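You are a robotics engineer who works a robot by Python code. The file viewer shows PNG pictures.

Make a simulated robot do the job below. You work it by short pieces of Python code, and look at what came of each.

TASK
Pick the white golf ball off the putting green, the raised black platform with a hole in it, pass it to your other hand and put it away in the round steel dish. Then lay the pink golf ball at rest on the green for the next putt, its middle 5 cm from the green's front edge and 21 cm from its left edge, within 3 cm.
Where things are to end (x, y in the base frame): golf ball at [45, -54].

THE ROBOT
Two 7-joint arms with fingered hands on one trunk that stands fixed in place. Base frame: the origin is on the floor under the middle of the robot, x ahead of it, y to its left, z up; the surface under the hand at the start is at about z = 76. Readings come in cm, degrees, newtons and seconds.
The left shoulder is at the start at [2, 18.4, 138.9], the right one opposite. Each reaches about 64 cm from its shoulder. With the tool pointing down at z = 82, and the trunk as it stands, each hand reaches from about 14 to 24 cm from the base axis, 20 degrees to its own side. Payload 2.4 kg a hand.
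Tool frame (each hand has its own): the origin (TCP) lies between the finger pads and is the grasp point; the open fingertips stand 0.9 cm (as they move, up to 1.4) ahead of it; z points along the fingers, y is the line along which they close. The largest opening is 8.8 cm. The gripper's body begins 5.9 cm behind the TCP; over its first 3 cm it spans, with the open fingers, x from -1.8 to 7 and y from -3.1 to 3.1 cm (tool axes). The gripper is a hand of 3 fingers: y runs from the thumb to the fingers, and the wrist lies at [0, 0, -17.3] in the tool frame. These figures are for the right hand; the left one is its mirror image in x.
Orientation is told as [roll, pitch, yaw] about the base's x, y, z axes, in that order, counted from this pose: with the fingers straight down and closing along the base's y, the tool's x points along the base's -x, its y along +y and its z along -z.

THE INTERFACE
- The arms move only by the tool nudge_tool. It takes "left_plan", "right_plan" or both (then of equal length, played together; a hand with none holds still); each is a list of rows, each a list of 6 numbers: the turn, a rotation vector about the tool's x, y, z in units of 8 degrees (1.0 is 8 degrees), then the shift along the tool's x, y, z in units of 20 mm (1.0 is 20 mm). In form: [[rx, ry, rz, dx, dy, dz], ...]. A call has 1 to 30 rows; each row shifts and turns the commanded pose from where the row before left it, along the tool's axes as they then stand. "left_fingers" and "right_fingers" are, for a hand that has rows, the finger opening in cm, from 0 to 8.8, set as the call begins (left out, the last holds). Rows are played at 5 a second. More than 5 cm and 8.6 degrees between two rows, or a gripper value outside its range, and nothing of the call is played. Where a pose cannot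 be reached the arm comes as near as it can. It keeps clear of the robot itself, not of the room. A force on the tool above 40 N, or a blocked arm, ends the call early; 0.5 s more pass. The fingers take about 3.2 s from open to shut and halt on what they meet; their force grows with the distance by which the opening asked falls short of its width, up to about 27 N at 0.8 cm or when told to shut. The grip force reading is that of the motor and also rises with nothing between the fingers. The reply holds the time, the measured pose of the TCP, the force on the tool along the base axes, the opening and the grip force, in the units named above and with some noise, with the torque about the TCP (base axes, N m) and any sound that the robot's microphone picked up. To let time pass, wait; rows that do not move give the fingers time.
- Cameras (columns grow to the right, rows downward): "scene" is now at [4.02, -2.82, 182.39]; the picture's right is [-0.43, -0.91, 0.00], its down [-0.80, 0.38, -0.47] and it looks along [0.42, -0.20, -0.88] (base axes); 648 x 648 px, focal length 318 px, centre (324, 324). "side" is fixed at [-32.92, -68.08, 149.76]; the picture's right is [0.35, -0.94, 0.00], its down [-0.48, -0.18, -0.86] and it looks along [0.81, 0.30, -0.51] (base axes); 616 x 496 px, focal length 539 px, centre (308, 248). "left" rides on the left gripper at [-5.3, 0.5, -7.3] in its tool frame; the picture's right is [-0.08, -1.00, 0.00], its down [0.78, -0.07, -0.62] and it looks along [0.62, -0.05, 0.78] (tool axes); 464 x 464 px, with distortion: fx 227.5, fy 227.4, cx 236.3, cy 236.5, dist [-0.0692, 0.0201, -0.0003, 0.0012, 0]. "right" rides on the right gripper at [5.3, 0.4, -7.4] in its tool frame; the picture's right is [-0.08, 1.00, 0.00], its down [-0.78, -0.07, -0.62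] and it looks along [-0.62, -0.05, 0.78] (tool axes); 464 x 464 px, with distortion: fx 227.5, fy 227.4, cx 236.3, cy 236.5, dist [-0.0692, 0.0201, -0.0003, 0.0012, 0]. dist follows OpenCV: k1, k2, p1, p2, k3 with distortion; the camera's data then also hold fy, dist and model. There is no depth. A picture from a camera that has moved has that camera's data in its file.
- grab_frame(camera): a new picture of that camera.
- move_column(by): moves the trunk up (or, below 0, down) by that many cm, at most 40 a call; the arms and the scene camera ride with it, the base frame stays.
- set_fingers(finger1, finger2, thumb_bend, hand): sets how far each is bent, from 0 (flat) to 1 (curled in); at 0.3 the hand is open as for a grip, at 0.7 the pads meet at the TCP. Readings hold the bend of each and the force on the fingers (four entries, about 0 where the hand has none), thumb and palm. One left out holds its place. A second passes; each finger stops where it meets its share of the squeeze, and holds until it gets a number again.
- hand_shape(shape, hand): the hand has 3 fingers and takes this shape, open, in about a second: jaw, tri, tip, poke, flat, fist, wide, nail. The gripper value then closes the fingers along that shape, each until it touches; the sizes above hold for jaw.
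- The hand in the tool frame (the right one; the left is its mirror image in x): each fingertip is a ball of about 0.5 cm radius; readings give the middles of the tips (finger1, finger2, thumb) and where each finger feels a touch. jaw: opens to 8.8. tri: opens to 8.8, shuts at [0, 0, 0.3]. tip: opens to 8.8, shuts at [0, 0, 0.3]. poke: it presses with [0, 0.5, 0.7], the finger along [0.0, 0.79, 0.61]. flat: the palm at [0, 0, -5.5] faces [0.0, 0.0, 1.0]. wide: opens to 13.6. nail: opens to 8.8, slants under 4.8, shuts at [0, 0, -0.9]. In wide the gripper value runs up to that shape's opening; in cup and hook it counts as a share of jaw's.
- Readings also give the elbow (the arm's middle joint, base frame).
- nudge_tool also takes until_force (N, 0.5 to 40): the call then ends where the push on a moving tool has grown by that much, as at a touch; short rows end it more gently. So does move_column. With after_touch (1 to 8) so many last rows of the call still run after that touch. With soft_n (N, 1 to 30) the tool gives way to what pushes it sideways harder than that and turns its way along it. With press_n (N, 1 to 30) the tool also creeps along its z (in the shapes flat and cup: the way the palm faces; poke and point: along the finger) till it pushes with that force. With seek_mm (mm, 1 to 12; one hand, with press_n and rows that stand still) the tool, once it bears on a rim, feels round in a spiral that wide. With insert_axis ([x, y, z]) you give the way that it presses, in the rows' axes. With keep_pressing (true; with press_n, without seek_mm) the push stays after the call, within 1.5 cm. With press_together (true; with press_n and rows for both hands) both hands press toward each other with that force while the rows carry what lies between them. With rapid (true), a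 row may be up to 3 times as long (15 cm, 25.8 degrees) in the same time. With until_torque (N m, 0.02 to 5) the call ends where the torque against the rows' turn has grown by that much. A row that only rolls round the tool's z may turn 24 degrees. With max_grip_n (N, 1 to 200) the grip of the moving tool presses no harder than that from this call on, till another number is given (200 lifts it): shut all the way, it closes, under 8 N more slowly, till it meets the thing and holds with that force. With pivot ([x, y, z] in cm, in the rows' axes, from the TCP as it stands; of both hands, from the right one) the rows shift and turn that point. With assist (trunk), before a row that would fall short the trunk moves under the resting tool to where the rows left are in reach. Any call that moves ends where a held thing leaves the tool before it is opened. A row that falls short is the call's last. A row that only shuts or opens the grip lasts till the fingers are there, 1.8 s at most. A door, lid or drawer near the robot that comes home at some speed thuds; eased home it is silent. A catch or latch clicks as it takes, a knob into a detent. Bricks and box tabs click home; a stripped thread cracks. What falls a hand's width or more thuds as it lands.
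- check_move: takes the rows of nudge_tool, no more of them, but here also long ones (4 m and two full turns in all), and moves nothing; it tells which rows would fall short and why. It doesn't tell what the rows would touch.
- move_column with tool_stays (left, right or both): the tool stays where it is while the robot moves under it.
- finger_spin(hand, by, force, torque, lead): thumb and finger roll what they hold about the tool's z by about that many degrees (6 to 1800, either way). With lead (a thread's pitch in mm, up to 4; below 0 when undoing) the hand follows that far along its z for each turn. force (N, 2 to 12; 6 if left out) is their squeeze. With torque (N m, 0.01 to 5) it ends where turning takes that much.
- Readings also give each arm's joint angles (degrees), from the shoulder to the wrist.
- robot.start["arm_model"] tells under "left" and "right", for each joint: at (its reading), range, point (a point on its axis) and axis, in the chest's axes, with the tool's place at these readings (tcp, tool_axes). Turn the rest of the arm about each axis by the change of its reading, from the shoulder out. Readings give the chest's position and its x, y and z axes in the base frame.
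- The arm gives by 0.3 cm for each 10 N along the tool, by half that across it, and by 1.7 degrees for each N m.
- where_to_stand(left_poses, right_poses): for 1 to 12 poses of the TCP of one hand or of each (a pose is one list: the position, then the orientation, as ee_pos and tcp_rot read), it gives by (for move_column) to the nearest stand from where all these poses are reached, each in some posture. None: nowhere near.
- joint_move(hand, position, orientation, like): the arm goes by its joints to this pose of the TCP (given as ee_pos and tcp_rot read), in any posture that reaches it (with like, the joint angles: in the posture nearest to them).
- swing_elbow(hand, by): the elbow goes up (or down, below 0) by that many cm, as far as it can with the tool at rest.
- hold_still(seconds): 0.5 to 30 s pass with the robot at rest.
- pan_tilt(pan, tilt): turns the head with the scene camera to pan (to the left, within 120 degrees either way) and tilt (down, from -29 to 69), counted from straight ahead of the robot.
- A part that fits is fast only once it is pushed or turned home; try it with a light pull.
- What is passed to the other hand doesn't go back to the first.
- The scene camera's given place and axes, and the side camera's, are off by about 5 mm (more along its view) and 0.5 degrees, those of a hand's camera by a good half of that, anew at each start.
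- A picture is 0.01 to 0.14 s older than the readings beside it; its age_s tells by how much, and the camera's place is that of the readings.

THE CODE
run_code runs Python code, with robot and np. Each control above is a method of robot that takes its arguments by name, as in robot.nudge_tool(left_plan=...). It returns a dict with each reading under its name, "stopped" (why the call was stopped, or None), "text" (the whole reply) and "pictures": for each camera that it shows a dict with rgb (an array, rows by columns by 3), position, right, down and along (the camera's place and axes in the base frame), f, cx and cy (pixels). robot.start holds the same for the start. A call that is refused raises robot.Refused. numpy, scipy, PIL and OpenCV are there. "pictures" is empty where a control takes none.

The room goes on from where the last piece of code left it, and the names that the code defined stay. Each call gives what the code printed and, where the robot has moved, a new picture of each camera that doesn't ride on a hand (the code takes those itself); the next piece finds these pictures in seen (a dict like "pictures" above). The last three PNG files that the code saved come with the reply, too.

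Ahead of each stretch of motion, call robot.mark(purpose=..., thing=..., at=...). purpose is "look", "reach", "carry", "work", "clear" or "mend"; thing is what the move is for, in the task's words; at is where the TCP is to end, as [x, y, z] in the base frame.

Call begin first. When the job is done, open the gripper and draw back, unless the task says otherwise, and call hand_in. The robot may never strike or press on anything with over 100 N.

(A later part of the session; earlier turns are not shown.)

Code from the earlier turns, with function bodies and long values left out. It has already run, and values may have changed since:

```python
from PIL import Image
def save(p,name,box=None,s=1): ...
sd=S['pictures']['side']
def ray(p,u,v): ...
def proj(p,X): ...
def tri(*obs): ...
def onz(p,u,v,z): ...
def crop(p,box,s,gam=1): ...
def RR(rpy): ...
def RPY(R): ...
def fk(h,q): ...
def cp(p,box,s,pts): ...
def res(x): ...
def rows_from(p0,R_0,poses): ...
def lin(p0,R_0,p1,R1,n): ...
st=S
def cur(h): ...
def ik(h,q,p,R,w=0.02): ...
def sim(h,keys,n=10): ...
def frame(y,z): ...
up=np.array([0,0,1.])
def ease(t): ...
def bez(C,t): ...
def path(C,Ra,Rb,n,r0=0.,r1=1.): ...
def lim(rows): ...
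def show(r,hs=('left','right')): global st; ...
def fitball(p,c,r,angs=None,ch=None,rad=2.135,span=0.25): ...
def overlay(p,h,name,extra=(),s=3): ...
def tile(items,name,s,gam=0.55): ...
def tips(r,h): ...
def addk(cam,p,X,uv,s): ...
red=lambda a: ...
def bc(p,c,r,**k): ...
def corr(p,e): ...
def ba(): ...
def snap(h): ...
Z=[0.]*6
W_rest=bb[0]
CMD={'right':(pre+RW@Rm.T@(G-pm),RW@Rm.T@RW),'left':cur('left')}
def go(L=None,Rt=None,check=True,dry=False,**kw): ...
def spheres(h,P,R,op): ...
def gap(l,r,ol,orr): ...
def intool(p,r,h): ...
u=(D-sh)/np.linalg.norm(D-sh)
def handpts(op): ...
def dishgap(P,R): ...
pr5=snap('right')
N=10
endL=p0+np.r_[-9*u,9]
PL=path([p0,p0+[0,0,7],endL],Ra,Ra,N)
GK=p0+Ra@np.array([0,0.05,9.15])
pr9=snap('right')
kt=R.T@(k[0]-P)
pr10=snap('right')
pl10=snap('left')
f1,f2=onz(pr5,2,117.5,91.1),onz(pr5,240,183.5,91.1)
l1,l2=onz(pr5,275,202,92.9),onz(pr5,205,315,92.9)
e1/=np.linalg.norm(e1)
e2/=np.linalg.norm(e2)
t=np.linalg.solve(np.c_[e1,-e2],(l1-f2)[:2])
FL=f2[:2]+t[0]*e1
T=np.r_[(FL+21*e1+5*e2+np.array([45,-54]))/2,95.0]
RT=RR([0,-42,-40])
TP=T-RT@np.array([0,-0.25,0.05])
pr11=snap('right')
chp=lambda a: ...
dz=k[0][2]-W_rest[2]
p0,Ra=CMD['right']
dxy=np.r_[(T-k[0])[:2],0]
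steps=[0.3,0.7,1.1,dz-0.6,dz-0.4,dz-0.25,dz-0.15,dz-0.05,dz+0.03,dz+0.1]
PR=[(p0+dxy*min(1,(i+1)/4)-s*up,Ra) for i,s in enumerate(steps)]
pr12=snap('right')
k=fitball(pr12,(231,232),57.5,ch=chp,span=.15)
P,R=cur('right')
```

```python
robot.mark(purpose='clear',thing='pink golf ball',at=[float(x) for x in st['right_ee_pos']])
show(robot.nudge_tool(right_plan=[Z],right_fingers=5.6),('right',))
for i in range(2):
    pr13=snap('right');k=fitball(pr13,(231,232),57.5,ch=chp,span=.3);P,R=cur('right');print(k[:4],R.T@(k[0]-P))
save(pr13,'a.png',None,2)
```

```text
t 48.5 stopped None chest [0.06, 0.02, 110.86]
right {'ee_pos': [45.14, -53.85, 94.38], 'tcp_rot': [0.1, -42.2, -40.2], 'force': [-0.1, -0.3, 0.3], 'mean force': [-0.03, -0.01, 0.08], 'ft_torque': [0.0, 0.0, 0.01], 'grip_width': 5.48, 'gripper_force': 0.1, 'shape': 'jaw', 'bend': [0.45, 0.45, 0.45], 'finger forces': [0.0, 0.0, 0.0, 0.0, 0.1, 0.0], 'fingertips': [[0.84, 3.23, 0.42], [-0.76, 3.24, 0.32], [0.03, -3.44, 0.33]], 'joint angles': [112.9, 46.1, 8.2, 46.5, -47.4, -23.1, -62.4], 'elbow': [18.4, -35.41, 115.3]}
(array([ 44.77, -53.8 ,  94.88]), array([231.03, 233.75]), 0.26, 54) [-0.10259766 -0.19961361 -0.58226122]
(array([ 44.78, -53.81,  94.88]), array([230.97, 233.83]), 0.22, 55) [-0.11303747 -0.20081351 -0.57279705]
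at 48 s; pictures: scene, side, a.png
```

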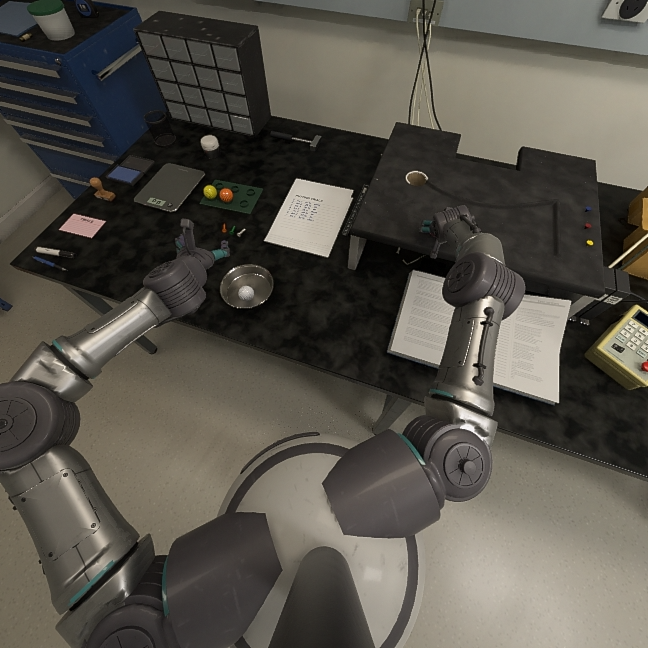

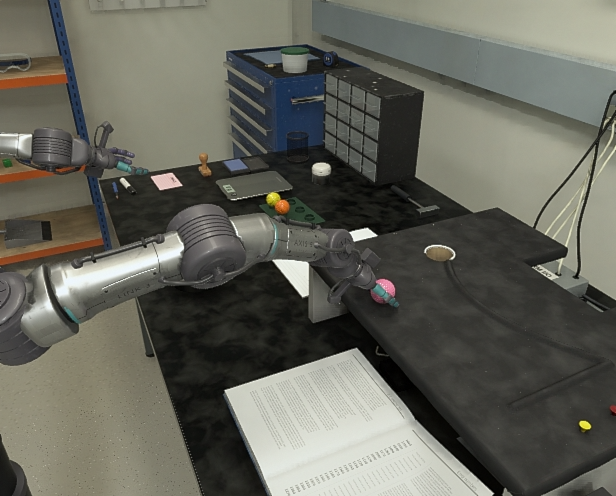

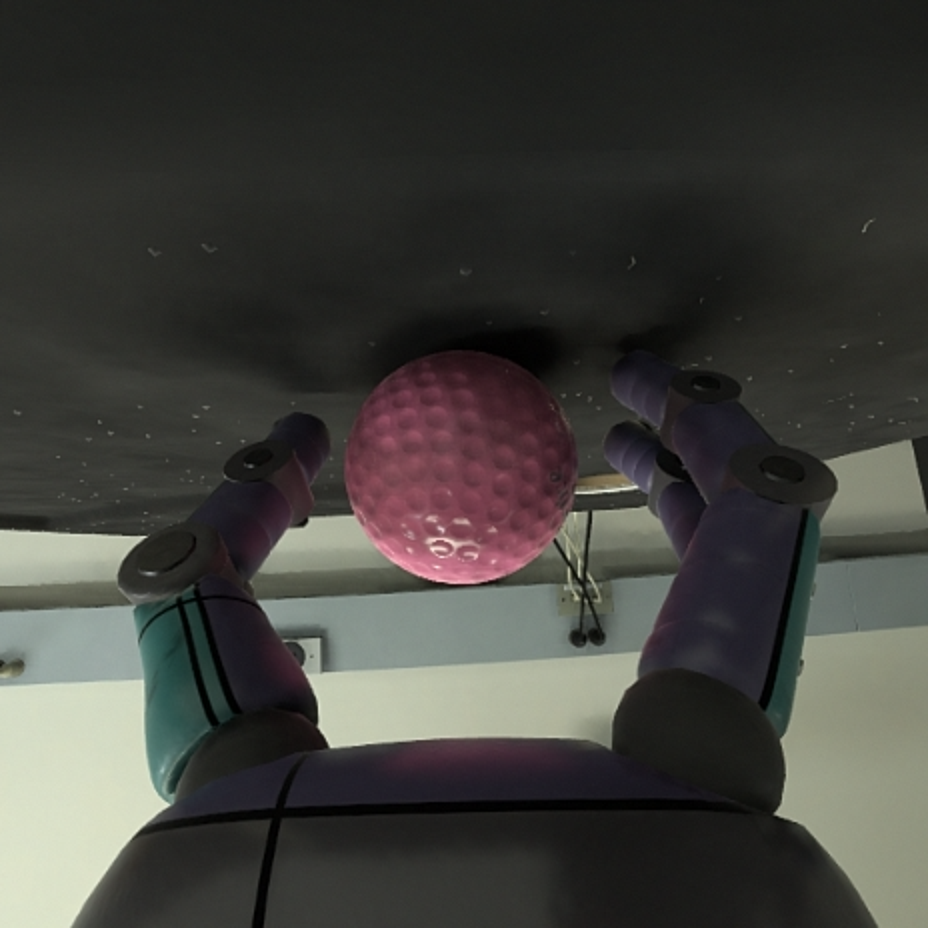

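```python
p0,Ra=CMD['right'];end=p0-15*Ra[:,2]+[-2,2,0]
robot.mark(purpose='clear',thing='pink golf ball',at=end.round(1).tolist())
N=10
go(Rt=path([p0,p0-8*Ra[:,2],end],Ra,Ra,N),L=[CMD['left']]*N,right_fingers=8.8,left_fingers=8.8)
import time
for i in range(2):
    a=snap('right');s_=snap('side');c_=snap('scene')
    X=np.array([44.8,-53.8,94.9])
    k=fitball(a,proj(a,X),227.5*2.135/((X-a['position'])@a['along']),ch=chp,span=.3);k2=fitball(s_,proj(s_,X),12.3,ch=chp)
    Y=tri((a,*k[1]),(s_,*k2[1]));print(k[:2],k2[:2],Y,'from front',((Y[0][:2]-FL)@e2).round(1),'from left',((Y[0][:2]-FL)@e1).round(1))
    if i==0: time.sleep(1.5)
l_=snap('left')
Image.fromarray(np.hstack([l_['rgb'],a['rgb']])).resize((464*4,464*2),Image.BICUBIC).save('a.png')
Image.fromarray(np.hstack([sd['rgb'],s_['rgb']])).resize((1848,744),Image.BICUBIC).save('b.png')
```

```text
left max step (np.float64(0.0), np.float64(0.0))
right max step (np.float64(0.0), np.float64(2.6))
t 51.0 stopped None chest [0.06, 0.02, 110.85]
left {'ee_pos': [50.73, -1.06, 109.6], 'tcp_rot': [19.6, -62.3, -44.3], 'force': [-0.8, -0.2, 0.3], 'ft_torque': [0.01, -0.05, -0.02], 'grip_width': 8.69, 'gripper_force': 0.1, 'shape': 'jaw', 'bend': [0.29, 0.29, 0.31], 'finger forces': [0.1, 0.1, 0.1, 0.1, 0.1, 0.0], 'fingertips': [[-0.77, 5.01, 0.33], [0.84, 4.99, 0.3], [-0.04, -5.02, 0.24]], 'joint angles': [111.4, 17.9, 74.1, 85.4, 52.2, 43.4, -28.9], 'elbow': [24.29, 23.58, 118.88]}
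right {'ee_pos': [35.54, -45.32, 105.71], 'tcp_rot': [0.1, -42.2, -40.2], 'force': [0.3, 0.3, -0.8], 'ft_torque': [-0.01, -0.03, 0.02], 'grip_width': 8.8, 'gripper_force': 0.1, 'shape': 'jaw', 'bend': [0.3, 0.3, 0.28], 'finger forces': [0.0, 0.0, 0.1, 0.0, 0.0, 0.0], 'fingertips': [[0.79, 4.85, 0.42], [-0.81, 4.9, 0.41], [-0.04, -5.02, 0.26]], 'joint angles': [162.2, 21.1, -31.4, 105.1, -53.7, -10.0, -39.2], 'elbow': [10.91, -28.34, 131.06]}
(array([ 44.88, -53.95,  94.98]), array([234.33, 148.63])) (array([ 44.85, -53.73,  95.18]), array([382.98, 291.03])) (array([ 44.69, -53.75,  95.22]), [0.06, 0.06]) from front 5.1 from left 21.0
(array([ 44.86, -53.93,  95.  ]), array([234.32, 148.6 ])) (array([ 44.67, -53.76,  95.3 ]), array([382.95, 291.04])) (array([ 44.69, -53.74,  95.22]), [0.06, 0.06]) from front 5.1 from left 21.0
at 51 s; pictures: scene, side, a.png, b.png
```

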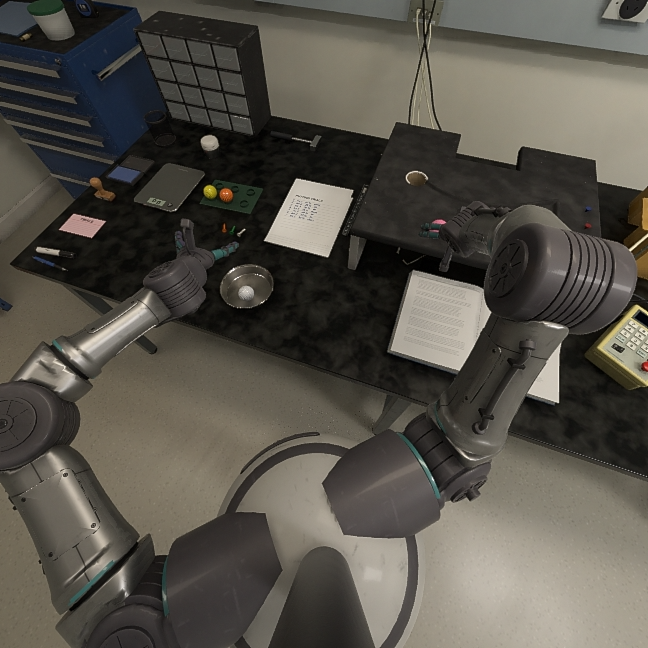

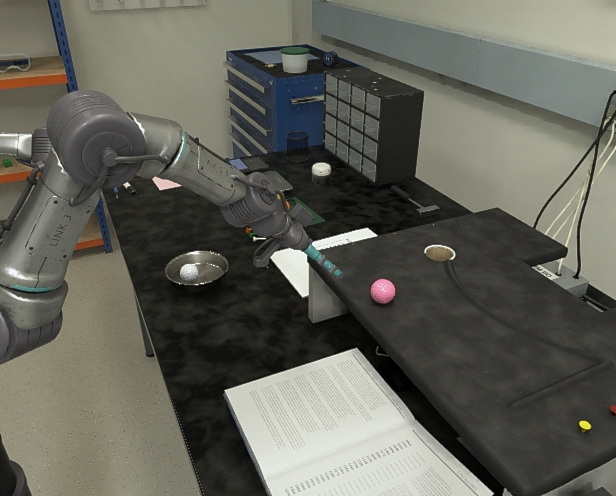

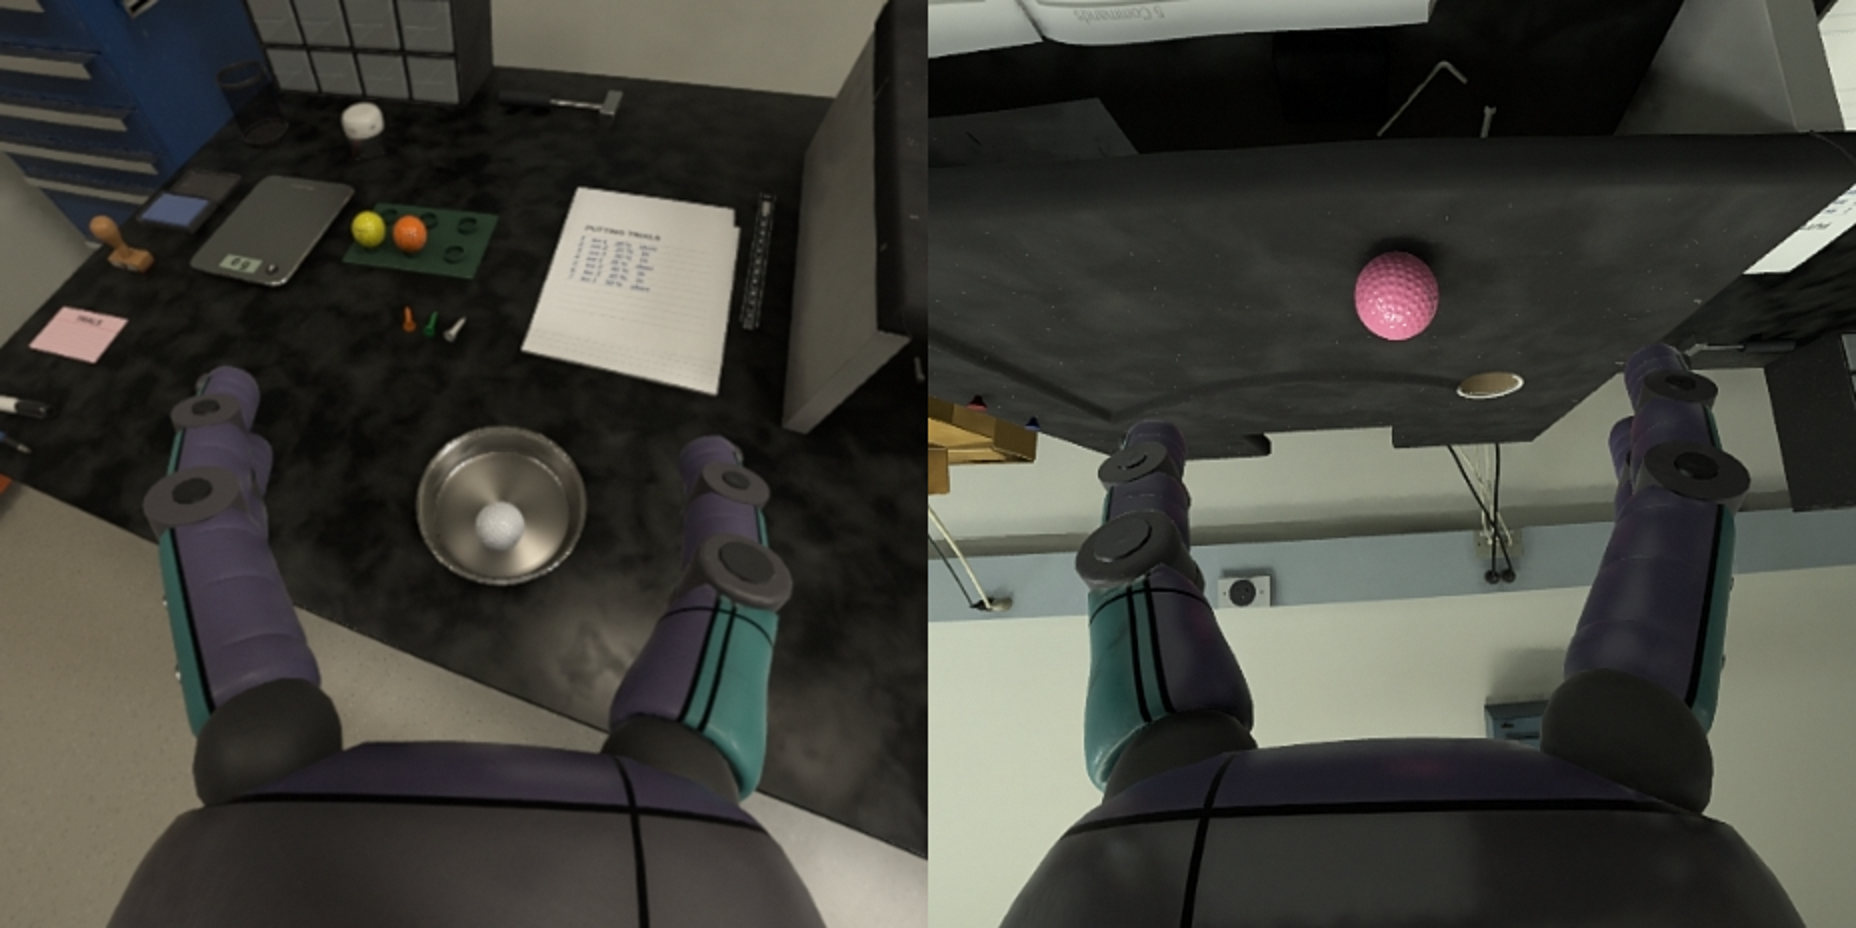

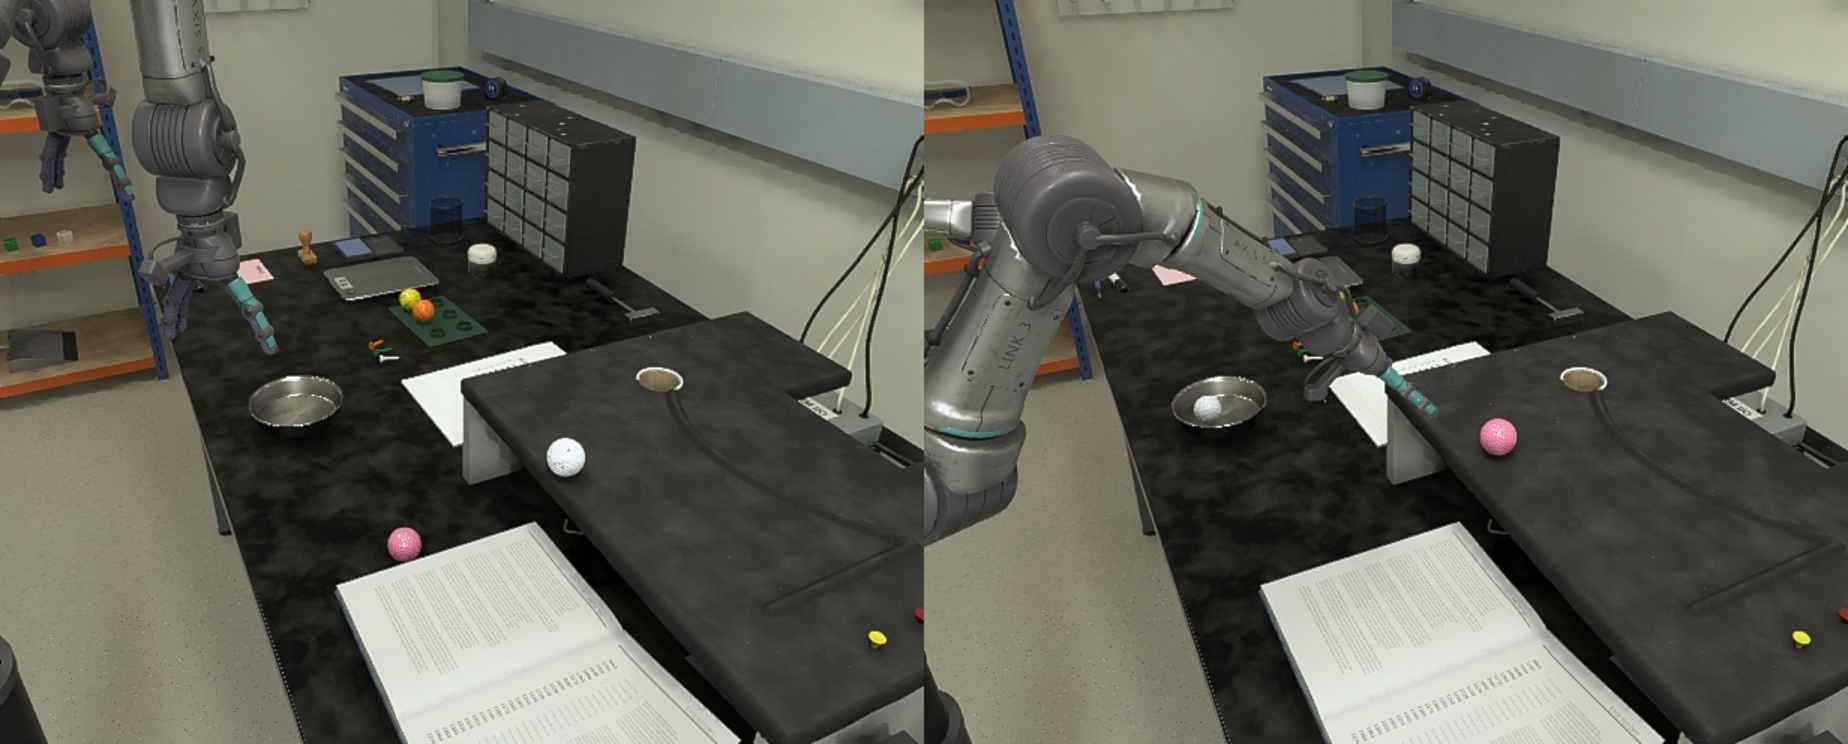

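Request:
hand_in()

```text
Handed in.
```

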